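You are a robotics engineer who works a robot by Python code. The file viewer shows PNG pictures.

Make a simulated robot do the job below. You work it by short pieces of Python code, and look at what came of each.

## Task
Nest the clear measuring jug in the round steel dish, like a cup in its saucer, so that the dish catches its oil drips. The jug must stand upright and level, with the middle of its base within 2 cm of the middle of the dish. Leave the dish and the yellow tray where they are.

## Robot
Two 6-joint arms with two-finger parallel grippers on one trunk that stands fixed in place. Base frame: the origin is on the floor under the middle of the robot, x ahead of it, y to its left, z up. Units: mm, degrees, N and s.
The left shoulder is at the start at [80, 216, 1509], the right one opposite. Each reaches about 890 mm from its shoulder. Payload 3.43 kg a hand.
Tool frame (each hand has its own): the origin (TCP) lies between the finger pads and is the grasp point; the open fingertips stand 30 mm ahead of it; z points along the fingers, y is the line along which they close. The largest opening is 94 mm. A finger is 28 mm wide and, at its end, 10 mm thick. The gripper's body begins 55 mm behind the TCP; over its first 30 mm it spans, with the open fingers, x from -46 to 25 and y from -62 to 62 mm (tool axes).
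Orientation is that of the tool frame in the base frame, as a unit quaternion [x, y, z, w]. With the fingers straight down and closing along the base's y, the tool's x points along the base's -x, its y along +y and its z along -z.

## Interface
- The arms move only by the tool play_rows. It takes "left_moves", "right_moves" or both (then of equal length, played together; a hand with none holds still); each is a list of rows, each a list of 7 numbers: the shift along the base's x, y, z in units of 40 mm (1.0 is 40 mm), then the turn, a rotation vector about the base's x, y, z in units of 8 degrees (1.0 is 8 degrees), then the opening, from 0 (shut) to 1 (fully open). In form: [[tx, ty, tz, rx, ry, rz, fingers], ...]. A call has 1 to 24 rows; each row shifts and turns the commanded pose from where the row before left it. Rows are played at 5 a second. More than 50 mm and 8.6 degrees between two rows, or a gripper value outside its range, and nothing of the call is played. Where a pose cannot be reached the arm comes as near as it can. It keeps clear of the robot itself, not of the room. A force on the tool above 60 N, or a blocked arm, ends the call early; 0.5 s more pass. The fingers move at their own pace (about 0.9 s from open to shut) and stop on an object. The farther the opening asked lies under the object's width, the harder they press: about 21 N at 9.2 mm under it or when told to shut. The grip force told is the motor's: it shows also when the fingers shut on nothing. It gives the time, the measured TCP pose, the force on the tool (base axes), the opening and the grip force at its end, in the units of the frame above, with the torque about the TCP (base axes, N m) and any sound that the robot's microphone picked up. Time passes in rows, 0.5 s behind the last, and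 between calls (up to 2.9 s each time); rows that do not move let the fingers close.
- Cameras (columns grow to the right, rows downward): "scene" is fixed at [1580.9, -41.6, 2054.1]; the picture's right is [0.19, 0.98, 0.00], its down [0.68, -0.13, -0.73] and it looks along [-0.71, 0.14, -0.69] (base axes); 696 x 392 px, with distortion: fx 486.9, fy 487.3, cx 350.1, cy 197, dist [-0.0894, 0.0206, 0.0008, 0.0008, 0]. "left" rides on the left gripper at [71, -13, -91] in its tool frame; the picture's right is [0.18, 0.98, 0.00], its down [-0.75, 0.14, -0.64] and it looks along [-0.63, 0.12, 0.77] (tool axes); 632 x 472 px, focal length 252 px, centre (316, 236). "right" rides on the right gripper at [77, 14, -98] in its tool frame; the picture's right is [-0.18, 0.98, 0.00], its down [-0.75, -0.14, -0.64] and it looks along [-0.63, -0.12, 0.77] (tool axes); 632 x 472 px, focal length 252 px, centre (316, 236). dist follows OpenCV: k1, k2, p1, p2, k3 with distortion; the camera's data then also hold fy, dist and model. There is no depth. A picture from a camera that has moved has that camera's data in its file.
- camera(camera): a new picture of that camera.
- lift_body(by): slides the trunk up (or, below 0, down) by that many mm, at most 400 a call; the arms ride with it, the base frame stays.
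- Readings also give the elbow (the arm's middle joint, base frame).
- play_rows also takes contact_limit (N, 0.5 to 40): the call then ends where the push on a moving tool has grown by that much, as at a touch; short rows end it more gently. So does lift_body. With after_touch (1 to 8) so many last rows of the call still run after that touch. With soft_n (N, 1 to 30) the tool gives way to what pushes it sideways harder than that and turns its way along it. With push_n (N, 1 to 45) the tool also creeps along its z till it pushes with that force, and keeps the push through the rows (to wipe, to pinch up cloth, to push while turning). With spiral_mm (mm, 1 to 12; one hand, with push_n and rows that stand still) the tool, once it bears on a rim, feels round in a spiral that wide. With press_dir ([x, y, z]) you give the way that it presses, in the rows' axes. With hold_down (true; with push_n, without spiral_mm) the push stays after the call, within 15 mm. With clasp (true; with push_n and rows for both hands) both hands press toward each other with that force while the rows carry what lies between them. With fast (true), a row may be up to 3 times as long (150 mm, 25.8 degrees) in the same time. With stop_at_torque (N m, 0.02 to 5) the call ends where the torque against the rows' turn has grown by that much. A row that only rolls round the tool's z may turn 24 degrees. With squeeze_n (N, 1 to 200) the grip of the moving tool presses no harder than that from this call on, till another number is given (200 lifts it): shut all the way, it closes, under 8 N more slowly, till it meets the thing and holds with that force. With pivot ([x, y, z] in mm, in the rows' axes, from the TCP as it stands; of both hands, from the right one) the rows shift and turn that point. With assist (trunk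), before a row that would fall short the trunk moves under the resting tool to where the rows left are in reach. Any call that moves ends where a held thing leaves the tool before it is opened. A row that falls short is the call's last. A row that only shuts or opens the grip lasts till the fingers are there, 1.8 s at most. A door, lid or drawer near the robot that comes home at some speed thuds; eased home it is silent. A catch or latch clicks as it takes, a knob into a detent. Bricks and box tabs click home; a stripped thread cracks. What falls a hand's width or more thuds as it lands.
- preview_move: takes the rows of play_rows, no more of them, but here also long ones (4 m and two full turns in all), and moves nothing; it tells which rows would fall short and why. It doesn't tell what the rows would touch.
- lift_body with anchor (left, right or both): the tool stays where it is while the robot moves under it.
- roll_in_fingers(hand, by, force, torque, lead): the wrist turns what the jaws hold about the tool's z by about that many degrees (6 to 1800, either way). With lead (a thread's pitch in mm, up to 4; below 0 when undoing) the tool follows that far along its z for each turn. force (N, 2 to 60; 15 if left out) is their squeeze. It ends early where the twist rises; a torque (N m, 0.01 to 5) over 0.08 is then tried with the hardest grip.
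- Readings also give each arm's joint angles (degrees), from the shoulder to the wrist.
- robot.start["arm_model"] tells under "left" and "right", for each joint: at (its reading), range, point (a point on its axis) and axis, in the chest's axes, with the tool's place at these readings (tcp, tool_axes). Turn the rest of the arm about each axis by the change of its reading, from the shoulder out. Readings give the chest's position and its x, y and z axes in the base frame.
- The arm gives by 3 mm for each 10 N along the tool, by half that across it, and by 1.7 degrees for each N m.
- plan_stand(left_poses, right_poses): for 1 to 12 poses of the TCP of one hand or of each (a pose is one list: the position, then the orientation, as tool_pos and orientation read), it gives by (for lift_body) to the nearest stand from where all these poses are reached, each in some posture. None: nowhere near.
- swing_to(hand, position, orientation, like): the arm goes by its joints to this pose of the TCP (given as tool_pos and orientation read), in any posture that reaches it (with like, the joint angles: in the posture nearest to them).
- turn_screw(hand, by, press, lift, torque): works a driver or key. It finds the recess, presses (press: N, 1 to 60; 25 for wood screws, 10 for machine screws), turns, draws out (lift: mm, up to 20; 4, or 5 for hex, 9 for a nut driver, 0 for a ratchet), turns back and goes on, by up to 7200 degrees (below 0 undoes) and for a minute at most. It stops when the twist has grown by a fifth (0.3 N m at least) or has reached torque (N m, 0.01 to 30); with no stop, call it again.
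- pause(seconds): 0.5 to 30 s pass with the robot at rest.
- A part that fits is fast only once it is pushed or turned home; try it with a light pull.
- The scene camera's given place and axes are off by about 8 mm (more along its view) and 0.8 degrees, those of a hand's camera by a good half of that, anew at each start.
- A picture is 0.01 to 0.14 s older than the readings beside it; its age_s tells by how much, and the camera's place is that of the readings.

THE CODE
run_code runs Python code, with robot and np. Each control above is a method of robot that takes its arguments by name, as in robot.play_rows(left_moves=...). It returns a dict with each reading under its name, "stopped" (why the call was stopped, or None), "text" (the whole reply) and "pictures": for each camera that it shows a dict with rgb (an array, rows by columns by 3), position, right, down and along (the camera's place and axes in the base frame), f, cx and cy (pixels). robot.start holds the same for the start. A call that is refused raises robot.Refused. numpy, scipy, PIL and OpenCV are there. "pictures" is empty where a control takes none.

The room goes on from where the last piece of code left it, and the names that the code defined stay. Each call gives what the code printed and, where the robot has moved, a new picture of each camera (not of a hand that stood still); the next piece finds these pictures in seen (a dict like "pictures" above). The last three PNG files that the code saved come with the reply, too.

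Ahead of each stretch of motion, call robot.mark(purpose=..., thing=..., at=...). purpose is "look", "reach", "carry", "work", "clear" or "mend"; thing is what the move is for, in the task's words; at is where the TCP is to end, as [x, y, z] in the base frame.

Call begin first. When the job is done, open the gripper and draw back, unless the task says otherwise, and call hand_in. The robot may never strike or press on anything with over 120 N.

Request:
begin()

```text
The code runs in /workdir/runs/start0.
t: 0.0
left_tool_pos: [681.7, 215.4, 1154.2]
left_orientation: [0.0, 1.0, 0.001, 0.0]
left_ft_force: [-1.2, 0.4, 0.3]
left_ft_torque: [0.0, 0.03, 0.01]
left_opening: 94.1
left_grip_force: 0.0
left_joint angles: [0.0, 47.0, 0.0, 62.3, 0.0, -109.4, 0.0]
left_elbow: [369.1, 215.9, 1288.9]
right_tool_pos: [681.8, -368.9, 1119.1]
right_orientation: [0.0, 1.0, 0.0, -0.001]
right_ft_force: [0.3, 0.1, 0.2]
right_ft_torque: [-0.01, 0.0, 0.02]
right_opening: 94.2
right_grip_force: 0.0
right_joint angles: [14.3, 49.9, 0.0, 50.6, 0.0, -100.5, -14.3]
right_elbow: [371.9, -291.5, 1302.5]
trunk travel left (down, up): [-840.0, 0.0]
chest position: [0.5, -0.0, 1509.0]
chest axes: [[1.0, 0.0004, -0.0003], [-0.0004, 1.0, 0.0], [0.0003, 0.0, 1.0]]
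at 0 s; pictures: scene, right, left
```

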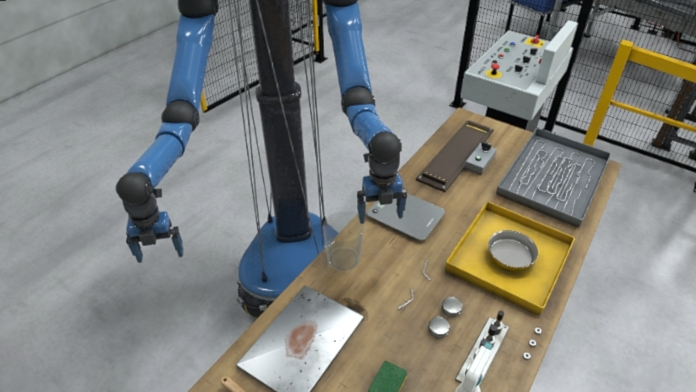

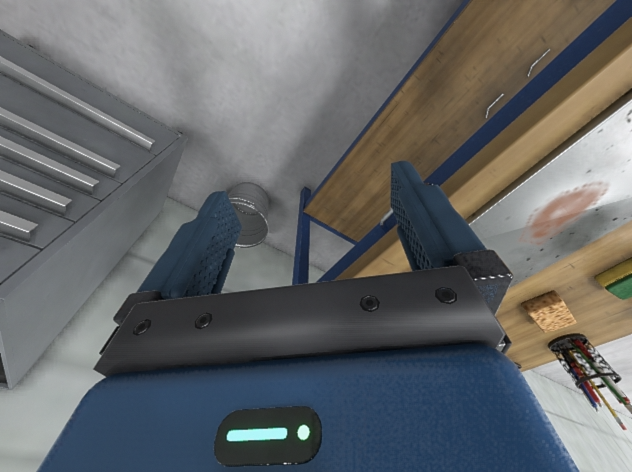

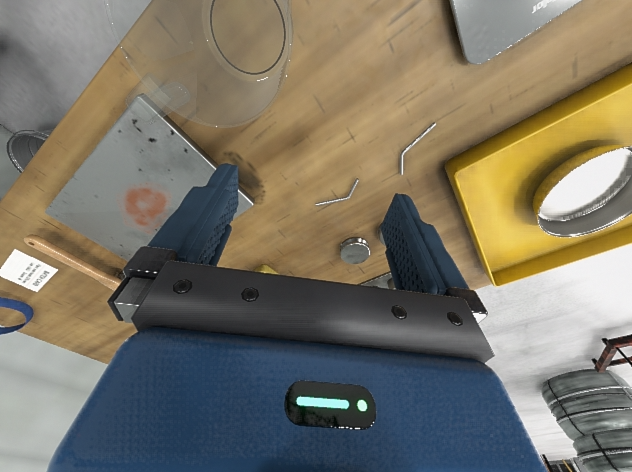

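```python
from PIL import Image
import cv2, json
S=robot.start
print(S.keys())
for k,v in S['pictures'].items():
    print(k,{a:(b if a!='rgb' else b.shape) for a,b in v.items()})
    Image.fromarray(v['rgb']).save(f'{k}0.png')
def crop(img,box,s,name):
    im=Image.fromarray(img).crop(box); im=im.resize((im.width*s,im.height*s),Image.BICUBIC); im.save(name)
sc=S['pictures']['scene']['rgb']; lf=S['pictures']['left']['rgb']
crop(sc,(300,190,400,290),9,'a.png')
crop(sc,(430,190,590,320),6,'b.png')
crop(lf,(80,0,330,170),4,'c.png')
print(S['arm_model'])
```

```text
dict_keys(['stopped', 'text', 't', 'left_tool_pos', 'left_orientation', 'left_ft_force', 'left_ft_torque', 'left_opening', 'left_grip_force', 'left_joint angles', 'left_elbow', 'right_tool_pos', 'right_orientation', 'right_ft_force', 'right_ft_torque', 'right_opening', 'right_grip_force', 'right_joint angles', 'right_elbow', 'trunk travel left (down, up)', 'chest position', 'chest axes', 'pictures', 'arm_model'])
scene {'position': array([1580.9,  -41.6, 2054.1]), 'right': array([0.1881, 0.9822, 0.    ]), 'down': array([ 0.6759, -0.1294, -0.7256]), 'along': array([-0.7126,  0.1365, -0.6882]), 'f': 486.9, 'cx': 350.1, 'cy': 197.0, 'fy': 487.3, 'dist': array([-0.0894,  0.0206,  0.0008,  0.0008,  0.    ]), 'model': 'radial', 'age_s': 0.038, 'rgb': (392, 696, 3)}
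right {'position': array([ 604.3, -353.9, 1215.3]), 'right': array([ 1.836e-01,  9.830e-01, -6.000e-04]), 'down': array([ 0.7533, -0.1402,  0.6426]), 'along': array([ 0.6316, -0.1185, -0.7662]), 'f': 252.1, 'cx': 316.0, 'cy': 236.0, 'age_s': 0.042, 'rgb': (472, 632, 3)}
left {'position': array([ 611.1,  200.9, 1245.1]), 'right': array([-1.839e-01,  9.829e-01, -3.000e-04]), 'down': array([0.7541, 0.1412, 0.6413]), 'along': array([ 0.6305,  0.1177, -0.7672]), 'f': 252.1, 'cx': 316.0, 'cy': 236.0, 'age_s': 0.039, 'rgb': (472, 632, 3)}
{'left': {'at': [0.0, 47.05, 0.0, 62.34, -0.01, -109.38, 0.01], 'range': [[-107.0, 107.0], [-66.0, 124.0], [0.0, 0.0], [2.0, 147.0], [-164.0, 164.0], [-115.0, 115.0], [-172.0, 172.0]], 'point': [[79.4, 215.7, 102.1], [79.5, 215.7, 0.2], [159.1, 215.7, -73.8], [370.0, 215.7, -219.5], [478.2, 215.7, -220.7], [681.9, 215.7, -148.9], [681.9, 215.7, -218.9]], 'axis': [[-0.0003, 0.0, 1.0], [0.0, -1.0, 0.0], [0.0, 0.0, 0.0], [0.0, -1.0, 0.0], [-0.9432, 0.0, -0.3323], [0.0, -1.0, -0.0001], [-0.0004, -0.0001, 1.0]], 'slides': [False, False, False, False, False, False, False], 'tcp': [682.0, 215.7, -353.9], 'tool_axes': [[-1.0, -0.0001, -0.0004], [-0.0001, 1.0, 0.0001], [0.0004, 0.0001, -1.0]]}, 'right': {'at': [14.33, 49.85, 0.0, 50.64, 0.0, -100.5, -14.33], 'range': [[-107.0, 107.0], [-66.0, 124.0], [0.0, 0.0], [2.0, 147.0], [-164.0, 164.0], [-115.0, 115.0], [-172.0, 172.0]], 'point': [[79.4, -215.6, 102.1], [79.5, -215.6, 0.2], [160.0, -236.1, -69.8], [371.1, -290.0, -205.0], [474.4, -316.4, -222.9], [680.2, -369.0, -183.5], [680.2, -369.0, -253.5]], 'axis': [[0.0003, 0.0, -1.0], [-0.2474, -0.9689, 0.0], [0.0, 0.0, 0.0], [-0.2474, -0.9689, 0.0], [0.9526, -0.2433, 0.1824], [-0.2474, -0.9689, 0.0], [0.0003, -0.0001, -1.0]], 'slides': [False, False, False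, False, False, False, False], 'tcp': [680.2, -369.0, -388.5], 'tool_axes': [[-1.0, -0.0001, -0.0003], [-0.0001, 1.0, -0.0001], [0.0003, -0.0001, -1.0]]}}
at 0 s; pictures: a.png, b.png, c.png
```

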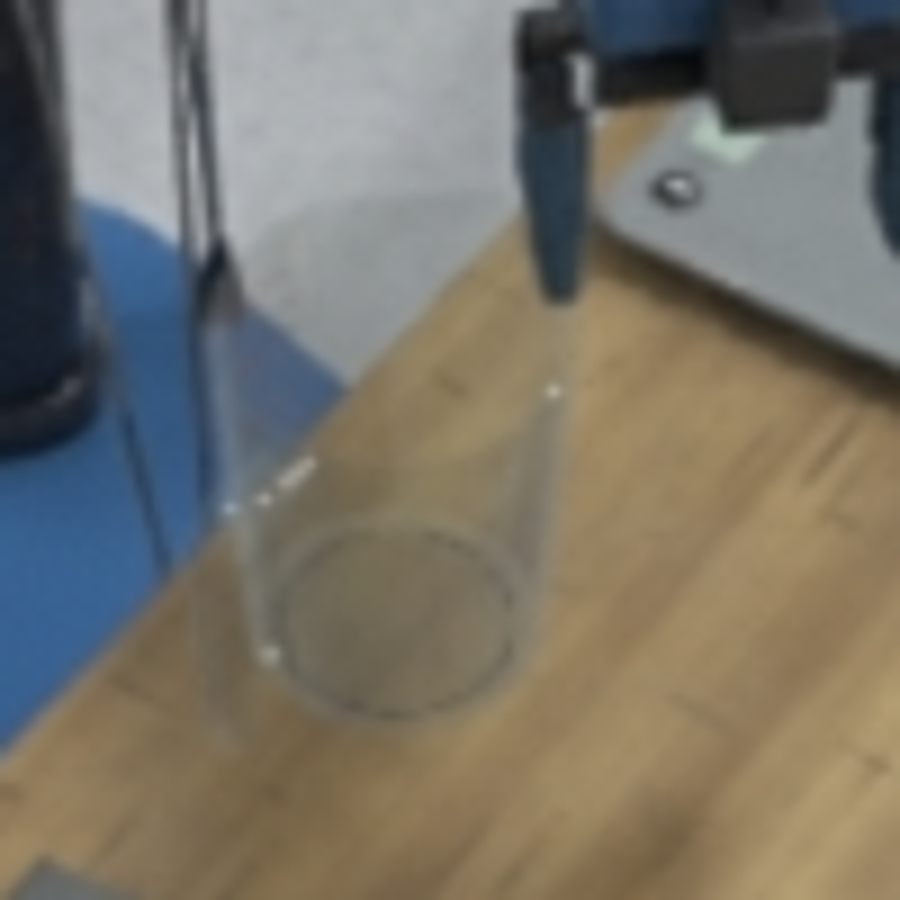

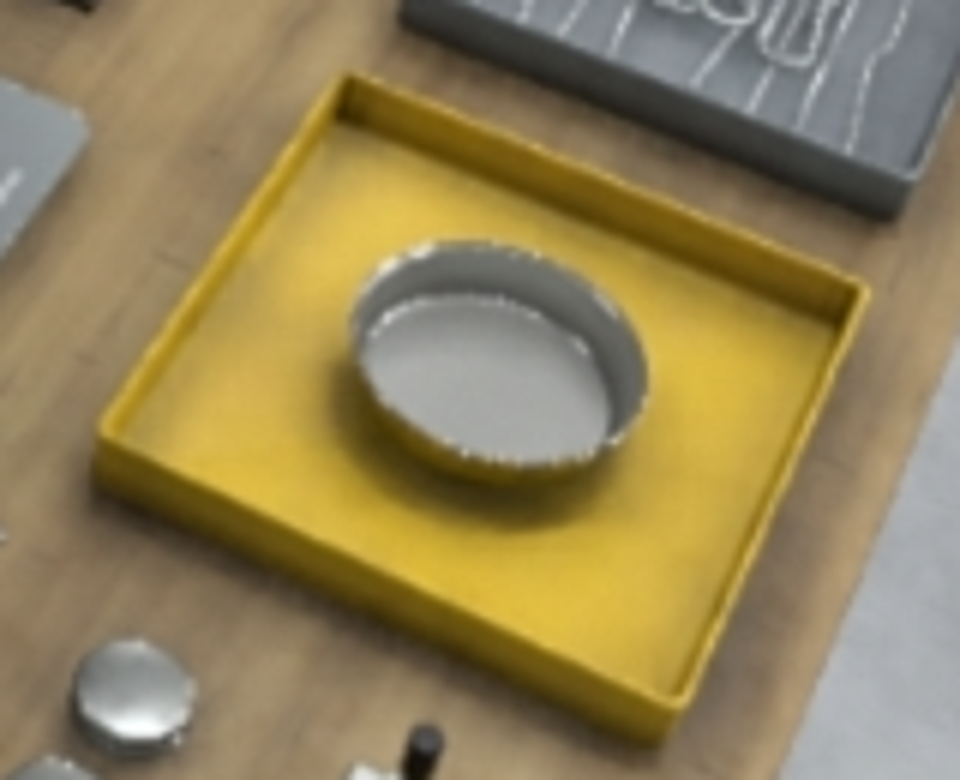

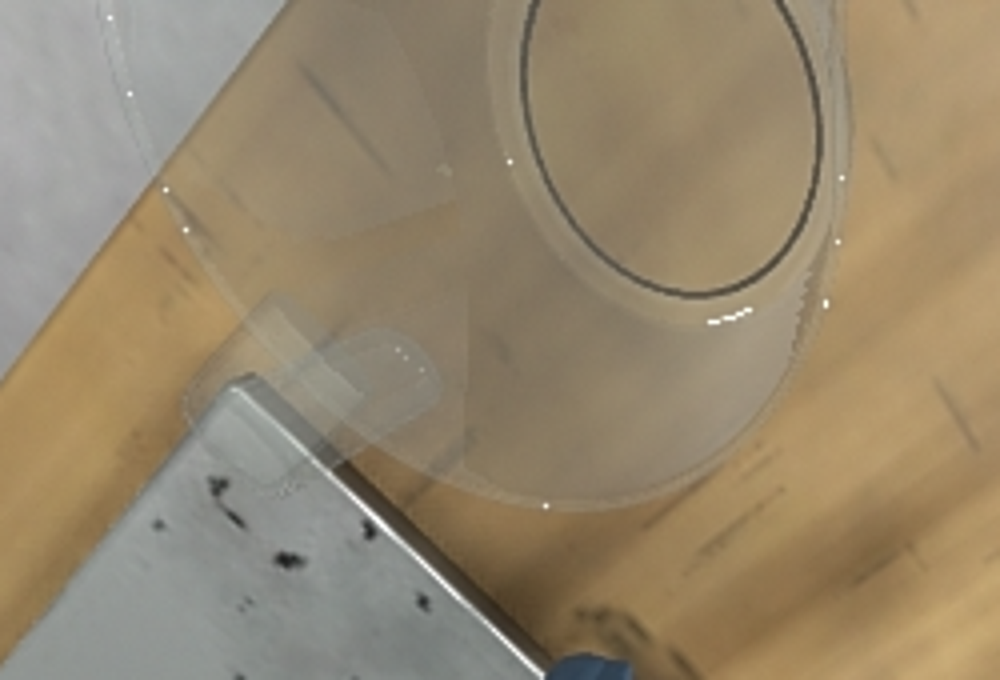

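```python
def avg(cam,n=8):
    ps=[robot.camera(camera=cam)['pictures'][cam] for i in range(n)]
    p=dict(ps[-1]); p['rgb']=np.mean([q['rgb'].astype(float) for q in ps],0)
    return p
PS=avg('scene',12); PL=avg('left',12)
def crop(img,box,s,name,enh=False):
    a=np.asarray(img,float)[box[1]:box[3],box[0]:box[2]]
    if enh:
        b=cv2.GaussianBlur(a,(0,0),enh)
        a=np.clip((a-b)*4+b*0.5+64,0,255)
    a=cv2.resize(a,None,fx=s,fy=s,interpolation=cv2.INTER_CUBIC)
    Image.fromarray(np.clip(a,0,255).astype(np.uint8)).save(name)
crop(PS['rgb'],(300,190,400,290),9,'a.png',5)
crop(PL['rgb'],(80,0,330,170),4,'c.png',6)
crop(PL['rgb'],(420,40,632,300),4,'b.png')
```

```text
at 0 s; pictures: a.png, c.png, b.png
```

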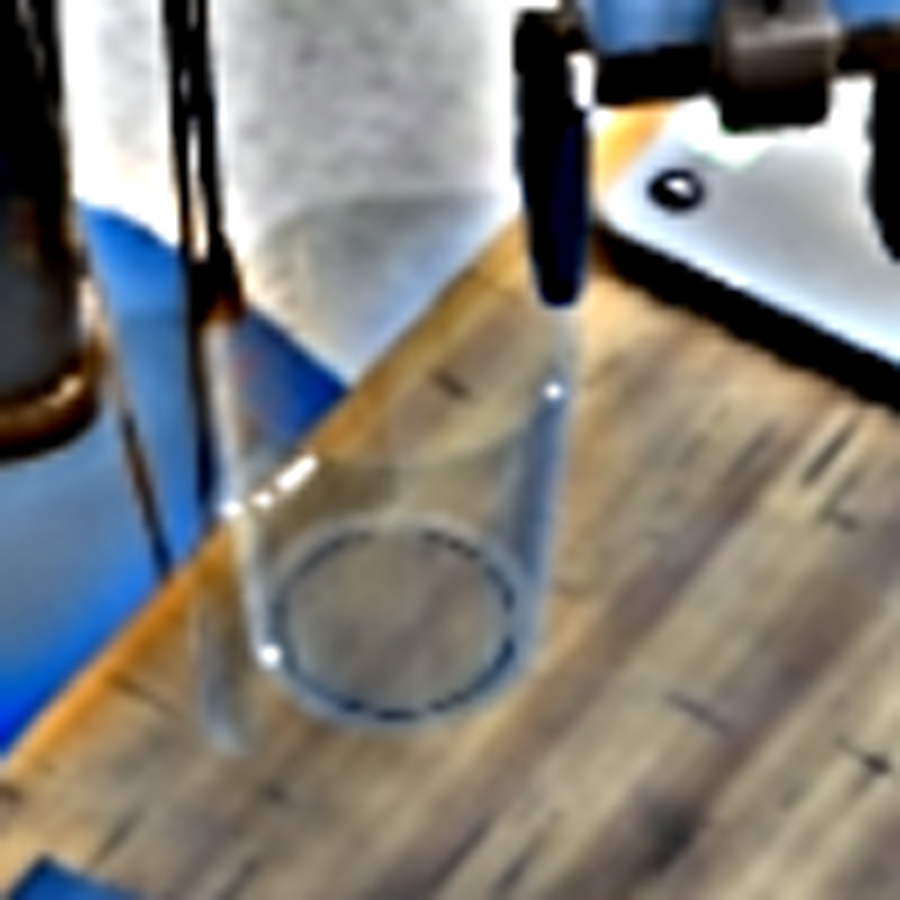

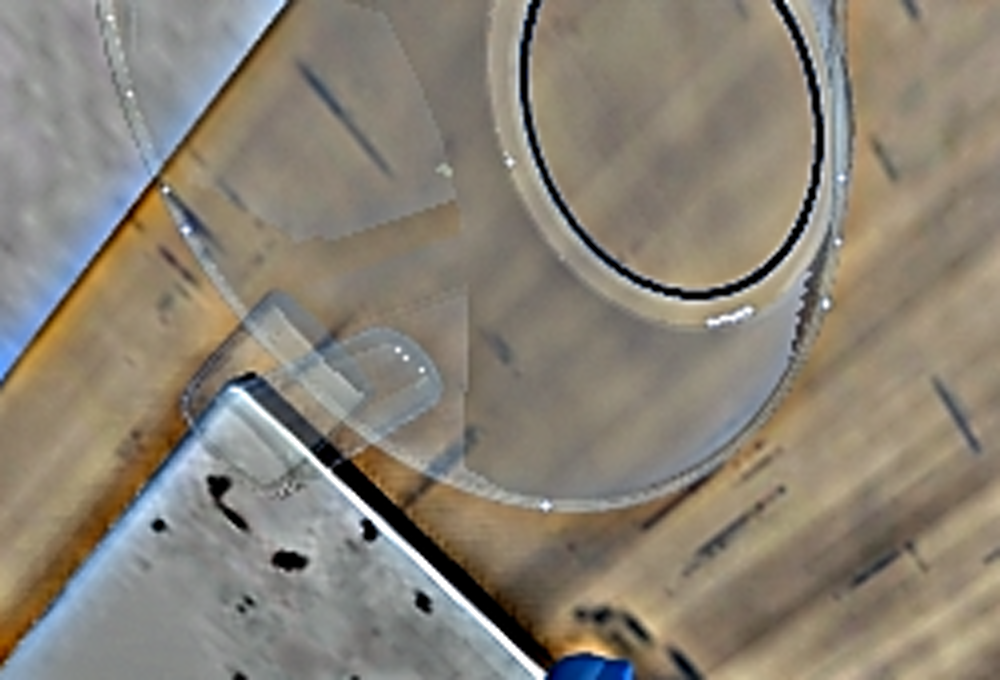

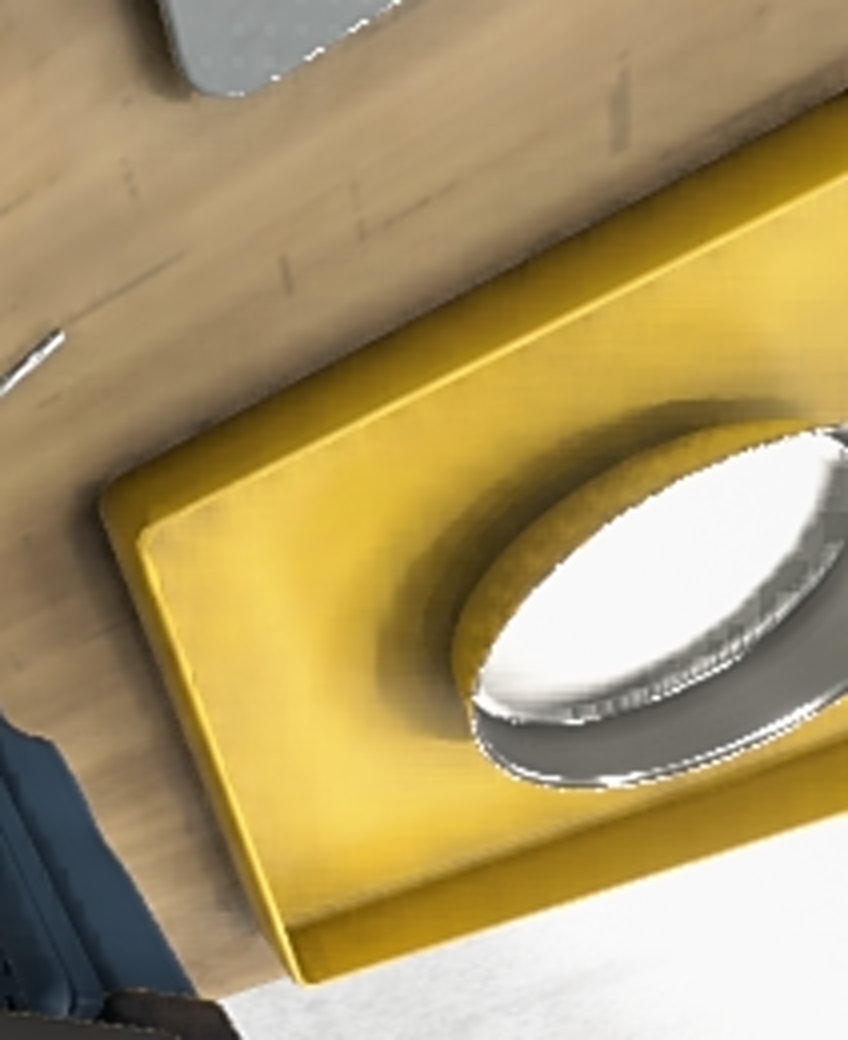

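```python
def ray(P,uv):
    u,v=uv
    if 'dist' in P:
        K=np.array([[P['f'],0,P['cx']],[0,P['fy'],P['cy']],[0,0,1]])
        x,y=cv2.undistortPoints(np.array([[[u,v]]],float),K,np.array(P['dist']))[0,0]
    else:
        x,y=(u-P['cx'])/P['f'],(v-P['cy'])/P['f']
    d=x*np.array(P['right'])+y*np.array(P['down'])+np.array(P['along'])
    return np.array(P['position'],float),d/np.linalg.norm(d)
def proj(P,X):
    X=np.atleast_2d(X)-P['position']
    c=np.stack([X@P['right'],X@P['down'],X@P['along']],1)
    x,y=c[:,0]/c[:,2],c[:,1]/c[:,2]
    if 'dist' in P:
        k1,k2,p1,p2,k3=P['dist']; r2=x*x+y*y; q=1+k1*r2+k2*r2*r2+k3*r2**3
        x,y=x*q+2*p1*x*y+p2*(r2+2*x*x), y*q+p1*(r2+2*y*y)+2*p2*x*y
    return np.stack([P['cx']+P['f']*x,P['cy']+P.get('fy',P['f'])*y],1)
def tri(*obs):
    A=np.zeros((3,3));b=np.zeros(3);R=[]
    for P,uv in obs:
        o,d=ray(P,uv);M=np.eye(3)-np.outer(d,d);A+=M;b+=M@o;R.append((o,M))
    X=np.linalg.solve(A,b)
    return X.round(1),[round(float(np.linalg.norm(M@(X-o))),1) for o,M in R]
def onz(P,uv,z):
    o,d=ray(P,uv);return o+d*(z-o[2])/d[2]
prs={'trayTop':((447.2,262),(456.3,175)),'trayTop2':((543,307.5),(496.3,285.5)),'trayBot':((446.2,270),(445.8,162.5)),
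'plate1':((305,286),(140,95)),'plate2':((363,317),(254,204)),'hex':((428,256),(436,124)),'hex2':((398,309),(316,205))}
for k,(a,b) in prs.items(): print(k,tri((PS,a),(PL,b)))
crop(PS['rgb'],(280,230,480,360),5,'a.png')
crop(PL['rgb'],(200,80,470,290),4,'b.png')
PR=avg('right',8)
crop(PR['rgb'],(400,60,632,420),3,'c.png')
```

```text
trayTop (array([733.6, 419.4, 918.5]), [4.0, 4.0])
trayTop2 (array([940.2, 628.9, 918. ]), [3.0, 3.0])
trayBot (array([732.9, 421.8, 877.5]), [3.1, 3.1])
plate1 (array([718.5,  -9.2, 883.7]), [2.2, 2.2])
plate2 (array([855. , 137.5, 887. ]), [3.6, 3.6])
hex (array([681.1, 376.2, 891. ]), [0.6, 0.6])
hex2 (array([842.7, 241.1, 879.7]), [3.1, 3.1])
at 0 s; pictures: a.png, b.png, c.png
```

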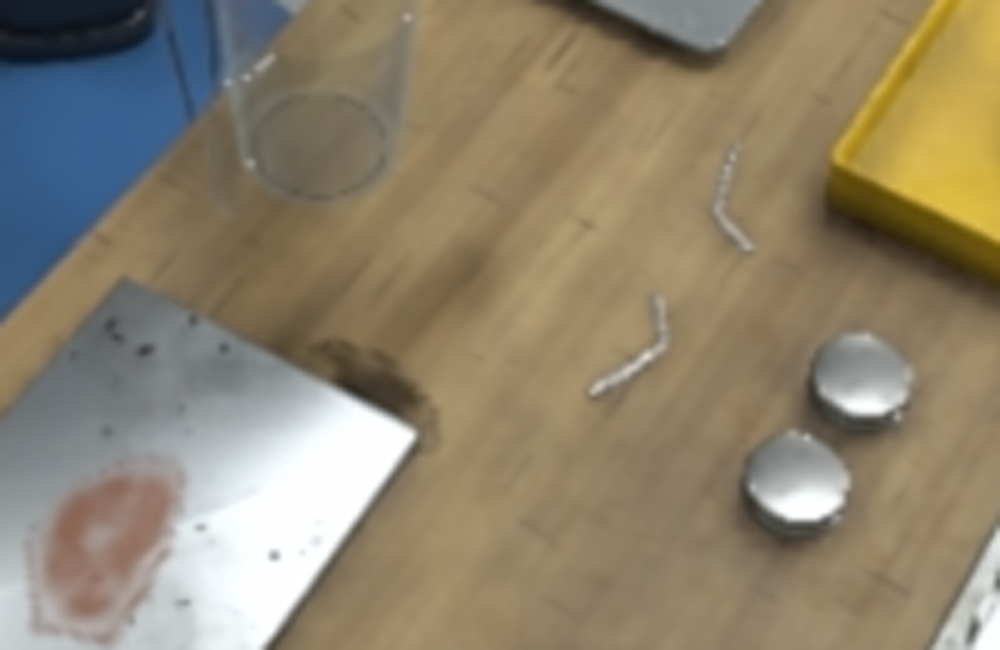

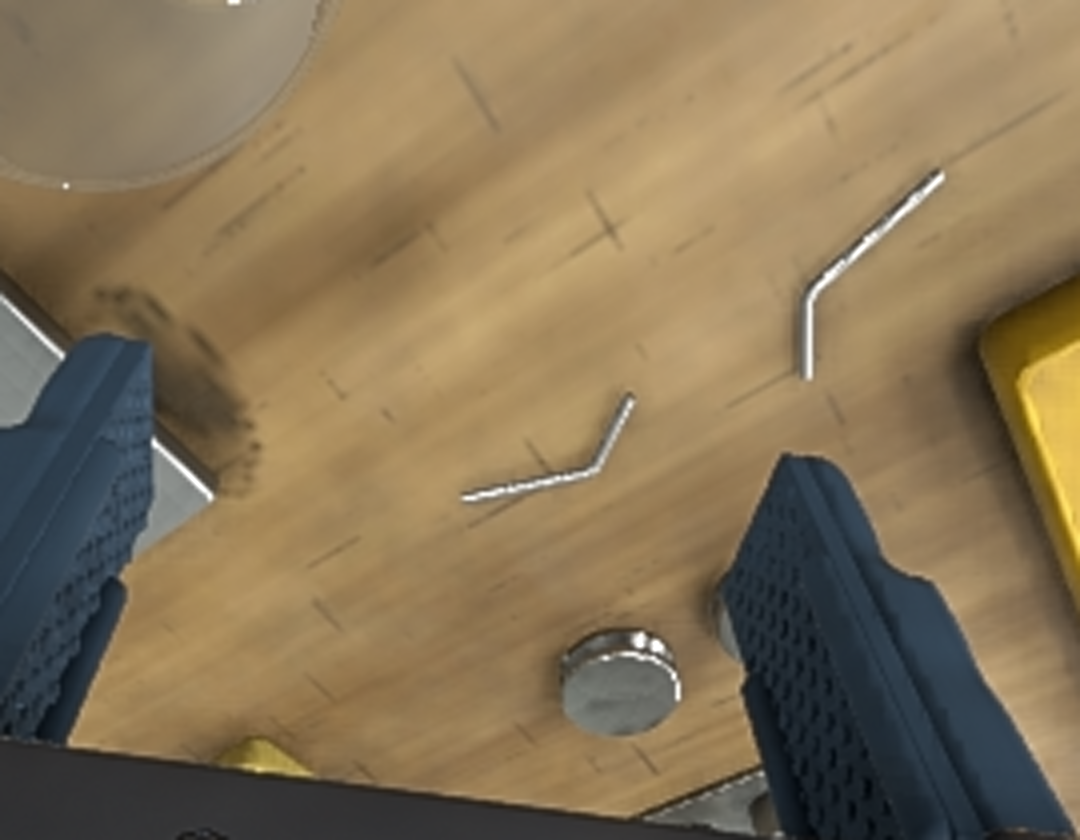

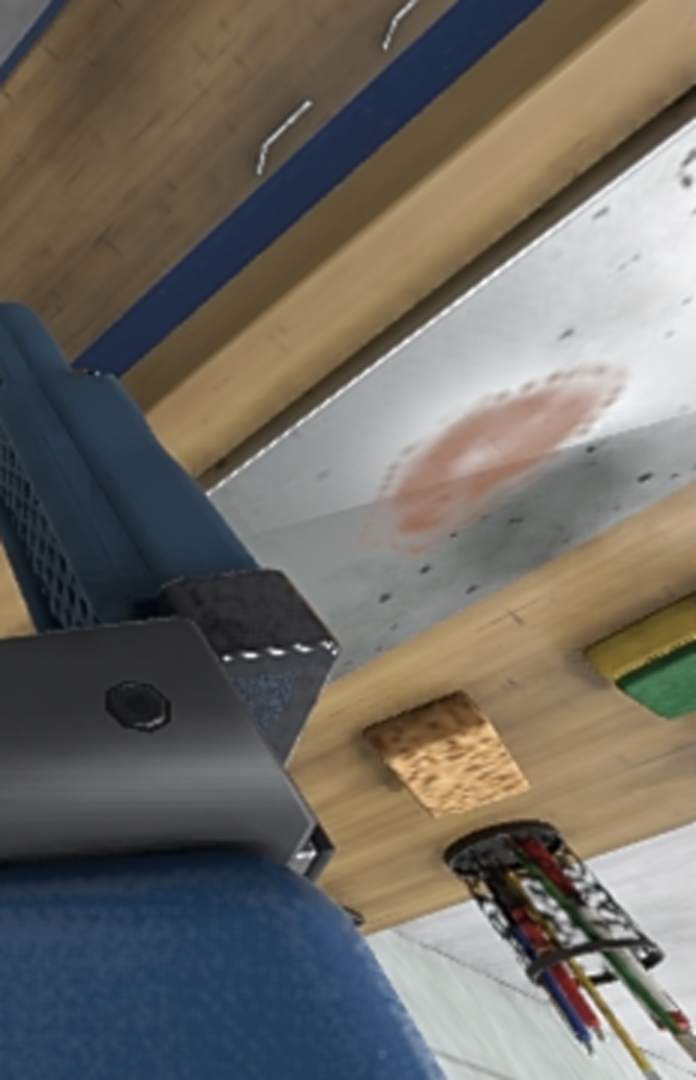

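```python
crop(PS['rgb'],(345,170,420,235),12,'a.png')
crop(PS['rgb'],(115,210,195,275),12,'b.png')
for n in('left','right'):
    t=np.array(S[n+'_tool_pos'])
    print(proj(PS,[t+[0,-52,-30],t+[0,52,-30]]))
t=np.array(S['left_tool_pos'])
print(proj(PL,[t+[dx,s*dy,-30] for s in(-1,1) for dy in (47,57) for dx in(-14,-7,7,14)]))
crop(PL['rgb'],(160,140,460,280),4,'c.png')
```

```text
[[362.08414898 212.05742818]
 [399.51827174 206.93542652]]
[[143.38947957 251.17340858]
 [183.25464404 245.74334708]]
[[230.39233046 156.21177673]
 [230.80542447 169.25462137]
 [231.55226056 192.83488839]
 [231.89092596 203.52775769]
 [209.50216653 152.56724257]
 [210.64019975 165.85596974]
 [212.69577695 189.85878784]
 [213.62711511 200.7339526 ]
 [409.04386562 187.37963276]
 [403.79607791 198.41050608]
 [394.23366679 218.51073721]
 [389.86532353 227.69301436]
 [426.34944637 190.39879433]
 [420.60472642 201.24343959]
 [410.12880511 221.0194515 ]
 [405.33970258 230.0601216 ]]
at 0 s; pictures: a.png, b.png, c.png
```

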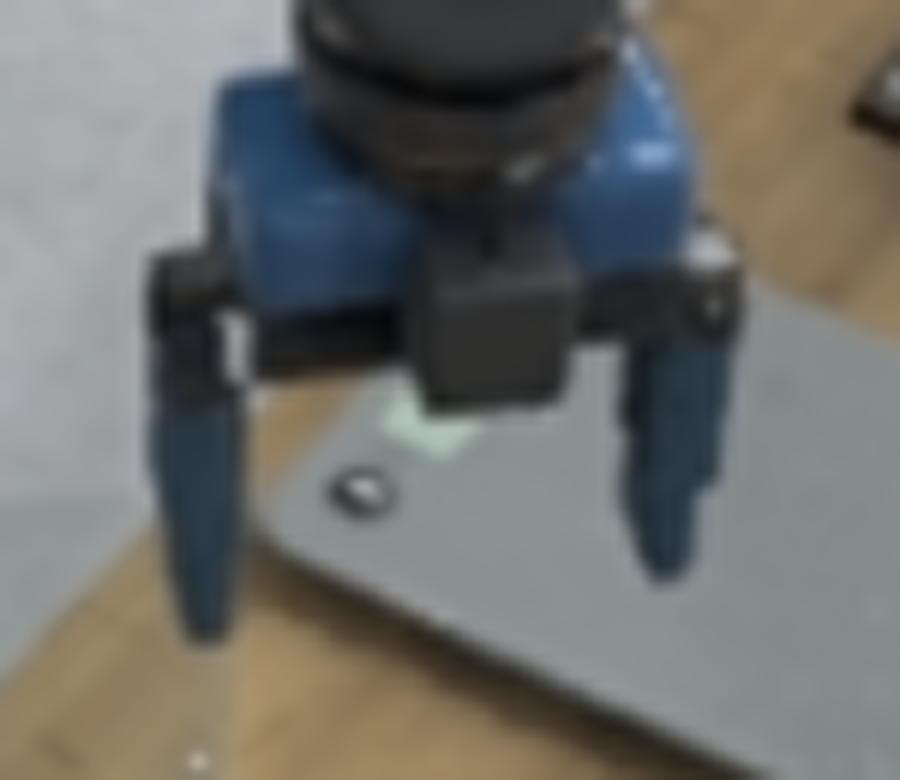

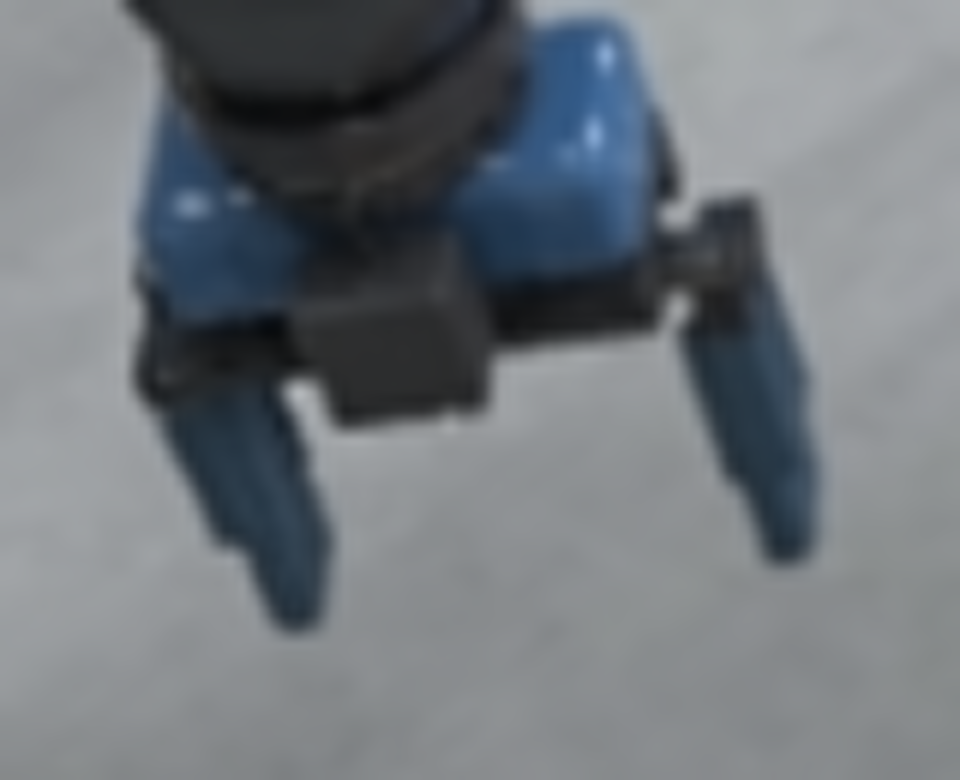

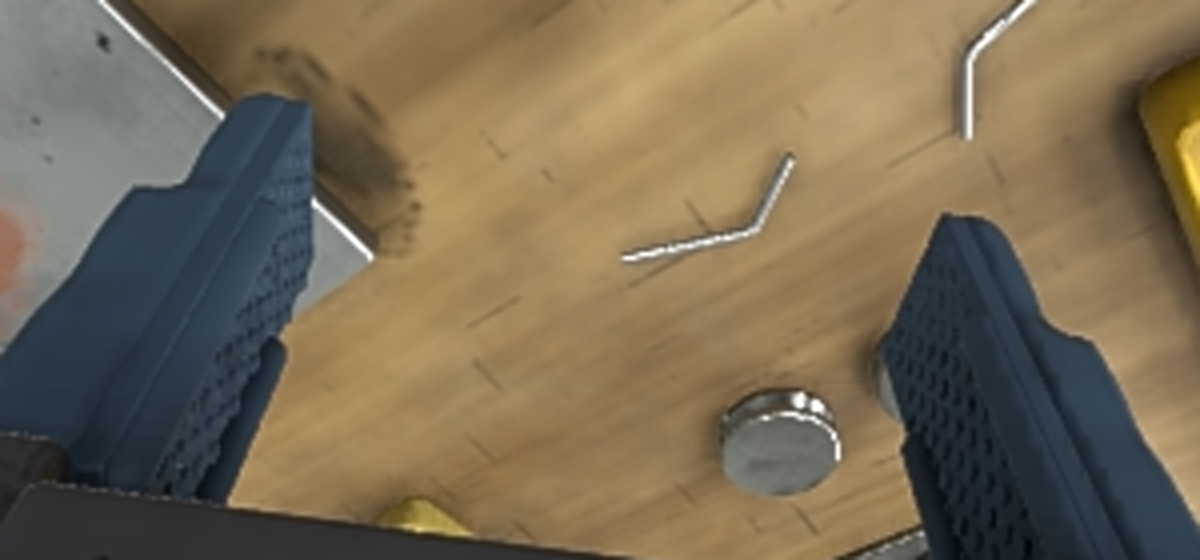

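```python
from scipy.optimize import least_squares
from scipy.spatial.transform import Rotation as Rot
def adj(P,d):
    Q=dict(P);R=Rot.from_rotvec(np.radians(d[3:6])).as_matrix()
    Q['position']=np.array(P['position'])+d[:3]
    for k in('right','down','along'):Q[k]=R@np.array(P[k])
    return Q
sa=lambda u,v:(280+u/5,230+v/5); lb=lambda u,v:(200+u/4,80+v/4); lc=lambda u,v:(80+u/4,v/4)
sb=lambda u,v:(430+u/6,190+v/6); ld=lambda u,v:(420+u/4,40+v/4)
# (scene,left,level)
pts=[(sa(737,147),lb(943,175),'h'),(sa(716,208),lb(810,296),'h'),(sa(752,250),lb(807,379),'h'),
(sa(659,296),lb(631,396),'h'),(sa(664,345),lb(595,470),'h'),(sa(590,395),lb(462,498),'h'),
(sa(418,433),lb(214,497),'p'),(sa(126,279),lc(240,383),'p'),(sa(146,349),lc(290,560),'p'),(sa(193,320),lc(369,530),'p'),(sa(224,349),lc(423,601),'p'),
(sa(582,224),lb(608,227),'t'),(sb(105,434),ld(147,540),'y'),(sb(678,703),ld(305,978),'y'),
(sa(178,190),lc(345,118),'t'),(sa(500,198),lb(478,97),'t')]
pts=pts[:-2]
X0=np.array([tri((PS,a),(PL,b))[0] for a,b,_ in pts])
tl=np.array(S['left_tool_pos']);tr=np.array(S['right_tool_pos'])
def res(p):
    A=adj(PS,p[:6]);B=adj(PL,p[6:12]);zt,hp,hy,w,yy=p[12:17];X=p[17:].reshape(-1,3)
    r=[p[:3]/np.array([6,5,6]),p[3:6]/0.55,p[6:9]/3,p[9:12]/0.3]
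    r.append(((proj(A,X)-[q[0] for q in pts])/0.5).ravel());r.append(((proj(B,X)-[q[1] for q in pts])/0.6).ravel())
    lv={'h':zt+2,'t':zt,'p':zt+hp,'y':zt+hy}
    r.append((X[:,2]-[lv[q[2]] for q in pts])/0.7)
    tips=[tl+[w,-51,-30],tl+[w,51,-30],tr+[w,-51,-30],tr+[w,51,-30]]
    r.append(((proj(A,tips)-[(362.1,223.4),(400.4,218.3),(139.8,262.4),(180.7,256.9)])/0.7).ravel())
    r.append(((proj(B,[tl+[-w,-47-yy,-30],tl+[-w,47+yy,-30]])-[(160+310/4,140+102/4),(160+945/4,140+214/4)])/1.5).ravel())
    r.append([(w-9)/3,yy/1.0])
    return np.concatenate(r)
sol=least_squares(res,np.r_[np.zeros(12),880,6,40,9,0,X0.ravel()])
print(sol.x[:17].round(2),sol.cost); print(sol.fun.round(1))
cov=np.linalg.inv(sol.jac.T@sol.jac);print(np.sqrt(np.diag(cov))[:17].round(2))
print(sol.x[17:].reshape(-1,3).round(1))
```

```text
[-8.360e+00  4.100e-01 -4.600e-01  2.700e-01  4.800e-01 -1.300e-01
 -1.016e+01 -4.000e-01  9.190e+00  2.000e-02  9.000e-02  1.300e-01
  8.918e+02  1.202e+01  3.651e+01  1.533e+01 -8.400e-01] 24.299826826462535
[-1.4  0.1 -0.1  0.5  0.9 -0.2 -3.4 -0.1  3.1  0.1  0.3  0.4 -0.2 -0.3
 -0.   1.6 -0.2  0.3 -0.9 -0.3  0.  -0.  -0.5 -0.3 -0.1 -0.5  1.  -0.6
  0.6  0.9  0.1  0.7  0.   0.2  0.9 -0.4  0.7  0.1 -0.5  0.2  0.1  0.2
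  0.3 -0.6  0.2 -0.1  0.5  0.5 -0.   0.   0.2  0.4 -0.   0.4 -0.6  0.3
 -0.2 -0.4  0.1 -0.3  0.  -0.1 -0.5 -0.1 -0.3 -0.4  0.4  0.5 -0.2  0.6
  0.1 -0.2 -0.  -0.2 -0.3 -0.5  0.3  0.3  0.1 -0.1  0.2 -0.2  0.3 -1.1
 -1.3 -1.2  0.7 -0.1 -0.9  0.  -0.2  0.1  0.6 -0.2  2.1 -0.8]
[4.38 4.41 4.12 0.16 0.23 0.17 1.3  0.86 1.93 0.21 0.27 0.22 3.24 1.56
 1.66 1.62 0.72]
[[671.1 379.6 893.7]
 [718.2 351.8 894.2]
 [750.  364.1 893.9]
 [770.2 299.8 893.6]
 [804.7 294.2 893.8]
 [828.8 243.2 893.7]
 [840.9 141.8 903.6]
 [706.9  -1.5 903.5]
 [760.4   2.5 904.1]
 [745.   31.  904. ]
 [767.2  45.3 903.9]
 [709.4 272.4 891.8]
 [721.5 423.7 928.5]
 [926.  631.2 928.1]]
at 0 s; pictures: none, as the robot has not moved
```

```python
crop(PR['rgb'],(160,140,460,300),4,'c.png')
print(proj(PR,[tr+[dx,s*dy,-30] for s in(-1,1) for dy in (47,) for dx in(-14,-7,7,14)]))
```

```text
[[229.93386599 193.03106503]
 [234.67586044 203.25742659]
 [243.3607227  221.98679089]
 [247.34725407 230.5839564 ]
 [397.86120035 164.45401157]
 [397.5852362  176.4285787 ]
 [397.08335525 198.20607144]
 [396.85450176 208.13642444]]
at 0 s; pictures: c.png
```

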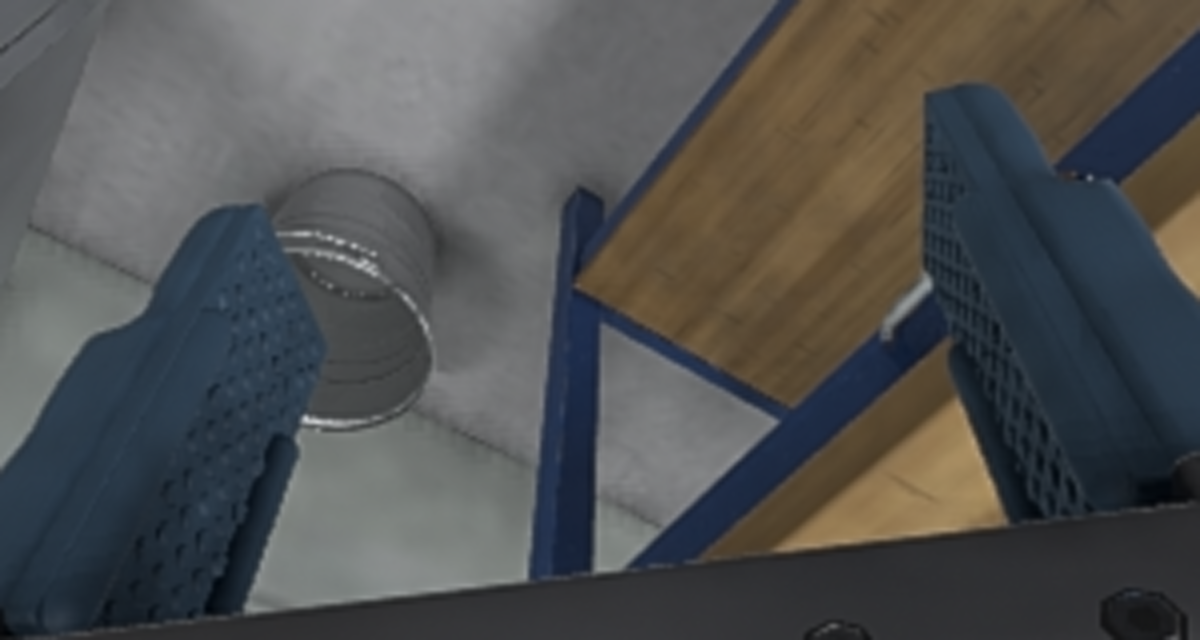

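```python
def loc(P,d): return np.array([d@P['right'],d@P['down'],d@P['along']])
def res(p):
    A=adj(PS,p[:6]);B=adj(PL,p[6:12]);zt,hp,hy,w,yy=p[12:17];X=p[17:].reshape(-1,3)
    r=[loc(PS,p[:3])/np.array([5,5,14]),p[3:6]/0.55,loc(PL,p[6:9])/np.array([3,3,9]),p[9:12]/0.3]
    r.append(((proj(A,X)-[q[0] for q in pts])/0.5).ravel());r.append(((proj(B,X)-[q[1] for q in pts])/0.6).ravel())
    lv={'h':zt+2,'t':zt,'p':zt+hp,'y':zt+hy}
    r.append((X[:,2]-[lv[q[2]] for q in pts])/0.7)
    tips=[tl+[w-1,-51,-30],tl+[w-1,51,-30],tr+[w-1,-51,-30],tr+[w-1,51,-30]]
    r.append(((proj(A,tips)-[(362.1,223.4),(400.4,218.3),(139.8,262.4),(180.7,256.9)])/0.7).ravel())
    r.append(((proj(B,[tl+[-w,-47-yy,-30],tl+[-w,47+yy,-30],tl+[w,-47-yy,-30],tl+[w,47+yy,-30]])-[(237.5,165.5),(396.3,193.5),(238.2,205),(380.5,227.5)])/1.2).ravel())
    r.append([(w-13.5)/1,yy/0.7])
    return np.concatenate(r)
sol=least_squares(res,np.r_[np.zeros(12),880,6,40,9,0,X0.ravel()])
np.set_printoptions(suppress=True,linewidth=150)
print(sol.x[:17].round(2),sol.cost); print(sol.fun.round(1))
cov=np.linalg.inv(sol.jac.T@sol.jac);print(np.sqrt(np.diag(cov))[:17].round(2))
dS=sol.x[:6];dL=sol.x[6:12]
A=adj(PS,dS);B=adj(PL,dL);ZT=sol.x[12]
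s9=lambda u,v:(300+u/9,190+v/9)
def fitcirc(obs,x0,fixz=None):
    def r(p):
        z=p[2] if fixz is None else fixz
        out=[]
        for P,uvs in obs:
            th=np.linspace(0,2*np.pi,1500)
            C=proj(P,np.c_[p[0]+p[3]*np.cos(th),p[1]+p[3]*np.sin(th),0*th+z])
            cen=proj(P,[p[0],p[1],z])[0]
            for uv in uvs:
                d=np.linalg.norm(C-uv,axis=1);i=min(d.argmin(),1498)
                t=C[i+1]-C[i];n=np.array([t[1],-t[0]])/np.linalg.norm(t)
                out.append((np.array(uv)-C[i])@n)
        return np.array(out+[0 if fixz is None else p[2]-fixz])
    s=least_squares(r,x0,diff_step=1e-4);return s.x.round(1),s.fun.round(1)
baseS=[s9(*q) for q in[(278,620),(300,565),(350,535),(430,535),(490,570),(514,620),(495,675),(450,705),(390,716),(330,700)]]
baseL=[lc(*q) for q in[(535,5),(524,70),(535,160),(575,230),(630,277),(700,296),(770,270),(808,210),(820,130),(808,60),(780,5)]]
print('base ring',fitcirc([(A,baseS),(B,baseL)],[610,120,890,38]))
rimL=[lc(*q) for q in[(100,10),(125,110),(165,200),(235,312),(380,445),(470,492),(560,511),(650,503),(740,455),(800,370),(835,270),(853,150),(848,40)]]
rimS=[s9(*q) for q in[(400,467),(470,450),(530,415),(570,350),(330,462),(250,420),(215,340),(260,240)]]
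print('rim',fitcirc([(A,rimS),(B,rimL)],[610,120,1030,55]))
dS_=[sb(*q) for q in[(352,325),(375,275),(420,247),(480,241),(545,257),(605,295),(640,345),(647,390),(620,440),(570,462),(520,463),(450,445),(385,400)]]
dL_=[ld(*q) for q in[(472,715),(485,755),(530,780),(600,789),(700,770),(790,728),(845,692),(500,635),(560,562),(650,495),(740,450),(820,430)]]
print('dish',fitcirc([(A,dS_),(B,dL_)],[750,600,930,65]))
```

```text
[ -8.6    0.44  -3.25   0.35   0.68  -0.04 -11.32  -0.69  14.07  -0.07  -0.08   0.18 898.22  11.82  36.51  13.56   0.42] 11.569522790293842
[-0.2 -0.7  0.6  0.6  1.2 -0.1  0.5  0.1 -2.  -0.2 -0.3  0.6 -0.2 -0.3  0.1  1.5 -0.1  0.3 -0.8 -0.3  0.2 -0.1 -0.4 -0.3 -0.1 -0.4  0.7 -0.7  0.2
  0.8 -0.2  0.5 -0.2  0.1  1.  -0.4  0.8 -0.1 -0.3  0.   0.   0.2  0.2 -0.6  0.1 -0.1  0.4  0.5 -0.1 -0.   0.2  0.4 -0.   0.3 -0.5  0.3  0.  -0.4
  0.2 -0.3  0.1 -0.1 -0.6 -0.1 -0.4 -0.4  0.2  0.4 -0.1  0.6  0.1 -0.3 -0.  -0.2 -0.3 -0.5  0.4  0.3  0.1 -0.1  0.2 -0.2  0.5 -0.5 -1.1 -0.5  0.6
 -0.1 -1.   0.1  0.4  0.1 -0.2 -0.3  0.1  0.3  0.1  0.   0.1  0.6]
[4.03 4.44 3.84 0.16 0.2  0.17 1.05 0.74 1.22 0.2  0.27 0.2  2.04 1.5  1.62 0.39 0.46]
base ring (array([619.4, 126.7, 897.5,  40.7]), array([ 0.3, -0.2, -0.3, -0. ,  0.2, -0.1, -0.2, -0.1, -0.1,  0.1,  0.1,  0.3, -0.6, -0.2,  0.2,  0.3, -0.2,  0.1, -0. , -0.3,  0.2,  0. ]))
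rim (array([ 618.7,  126.7, 1043. ,   60. ]), array([-0.3,  0.1,  0.4,  0.8, -0.6, -0.1,  1.2,  0.8,  0.4, -0.2, -0. , -0.3,  0.2, -0.2, -0.3, -0.6, -0.6,  1.2,  1.7, -0. , -1.9,  0. ]))
dish (array([711.8, 635. , 943.5,  75.1]), array([-0. ,  0.5,  0.2,  0.2,  0.4,  0.6,  0.8,  0.5, -0.2, -0.4, -0.2, -0.2, -0.2,  0.4,  0.1,  0.7, -0.3, -1.1, -0.6, -0.2,  0.4, -0.3, -0.5,
       -0.7,  0.2,  0. ]))
at 0 s; pictures: none, as the robot has not moved
```

```python
JC=np.array([619,126.7])
def pol(X): 
    d=X[:2]-JC; return np.round([np.hypot(*d),np.degrees(np.arctan2(d[1],d[0])),X[2]],1)
X,e=tri((A,s9(232,750)),(B,lc(412,362)));print('handle bottom',X,e,pol(X))
for z in (1040,1035,1030,1025,1020):
    print(z,[pol(onz(B,lc(*q),z)) for q in[(275,292),(370,395),(185,405),(280,495)]])
crop(PL['rgb'],(110,55,210,135),10,'c.png',4)
crop(PS['rgb'],(312,205,372,280),13,'a.png',3)
print(proj(A,[[619,126.7,1043]]))
```

```text
handle bottom [686.6  60.1 926.8] [1.2, 1.2] [ 94.9 -44.6 926.8]
1040 [array([  52.6,  -54.4, 1040. ]), array([  53.4,  -32.2, 1040. ]), array([  84. ,  -50.1, 1040. ]), array([  84.5,  -36.3, 1040. ])]
1035 [array([  55.4,  -55. , 1035. ]), array([  55.9,  -33.4, 1035. ]), array([  87.4,  -50.6, 1035. ]), array([  87.8,  -37. , 1035. ])]
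1030 [array([  58.2,  -55.6, 1030. ]), array([  58.4,  -34.6, 1030. ]), array([  90.9,  -51.1, 1030. ]), array([  91.1,  -37.6, 1030. ])]
1025 [array([  61.1,  -56.1, 1025. ]), array([  61. ,  -35.6, 1025. ]), array([  94.4,  -51.5, 1025. ]), array([  94.4,  -38.2, 1025. ])]
1020 [array([  63.9,  -56.6, 1020. ]), array([  63.5,  -36.5, 1020. ]), array([  97.9,  -51.9, 1020. ]), array([  97.7,  -38.8, 1020. ])]
[[343.51391137 226.03521793]]
at 0 s; pictures: c.png, a.png
```

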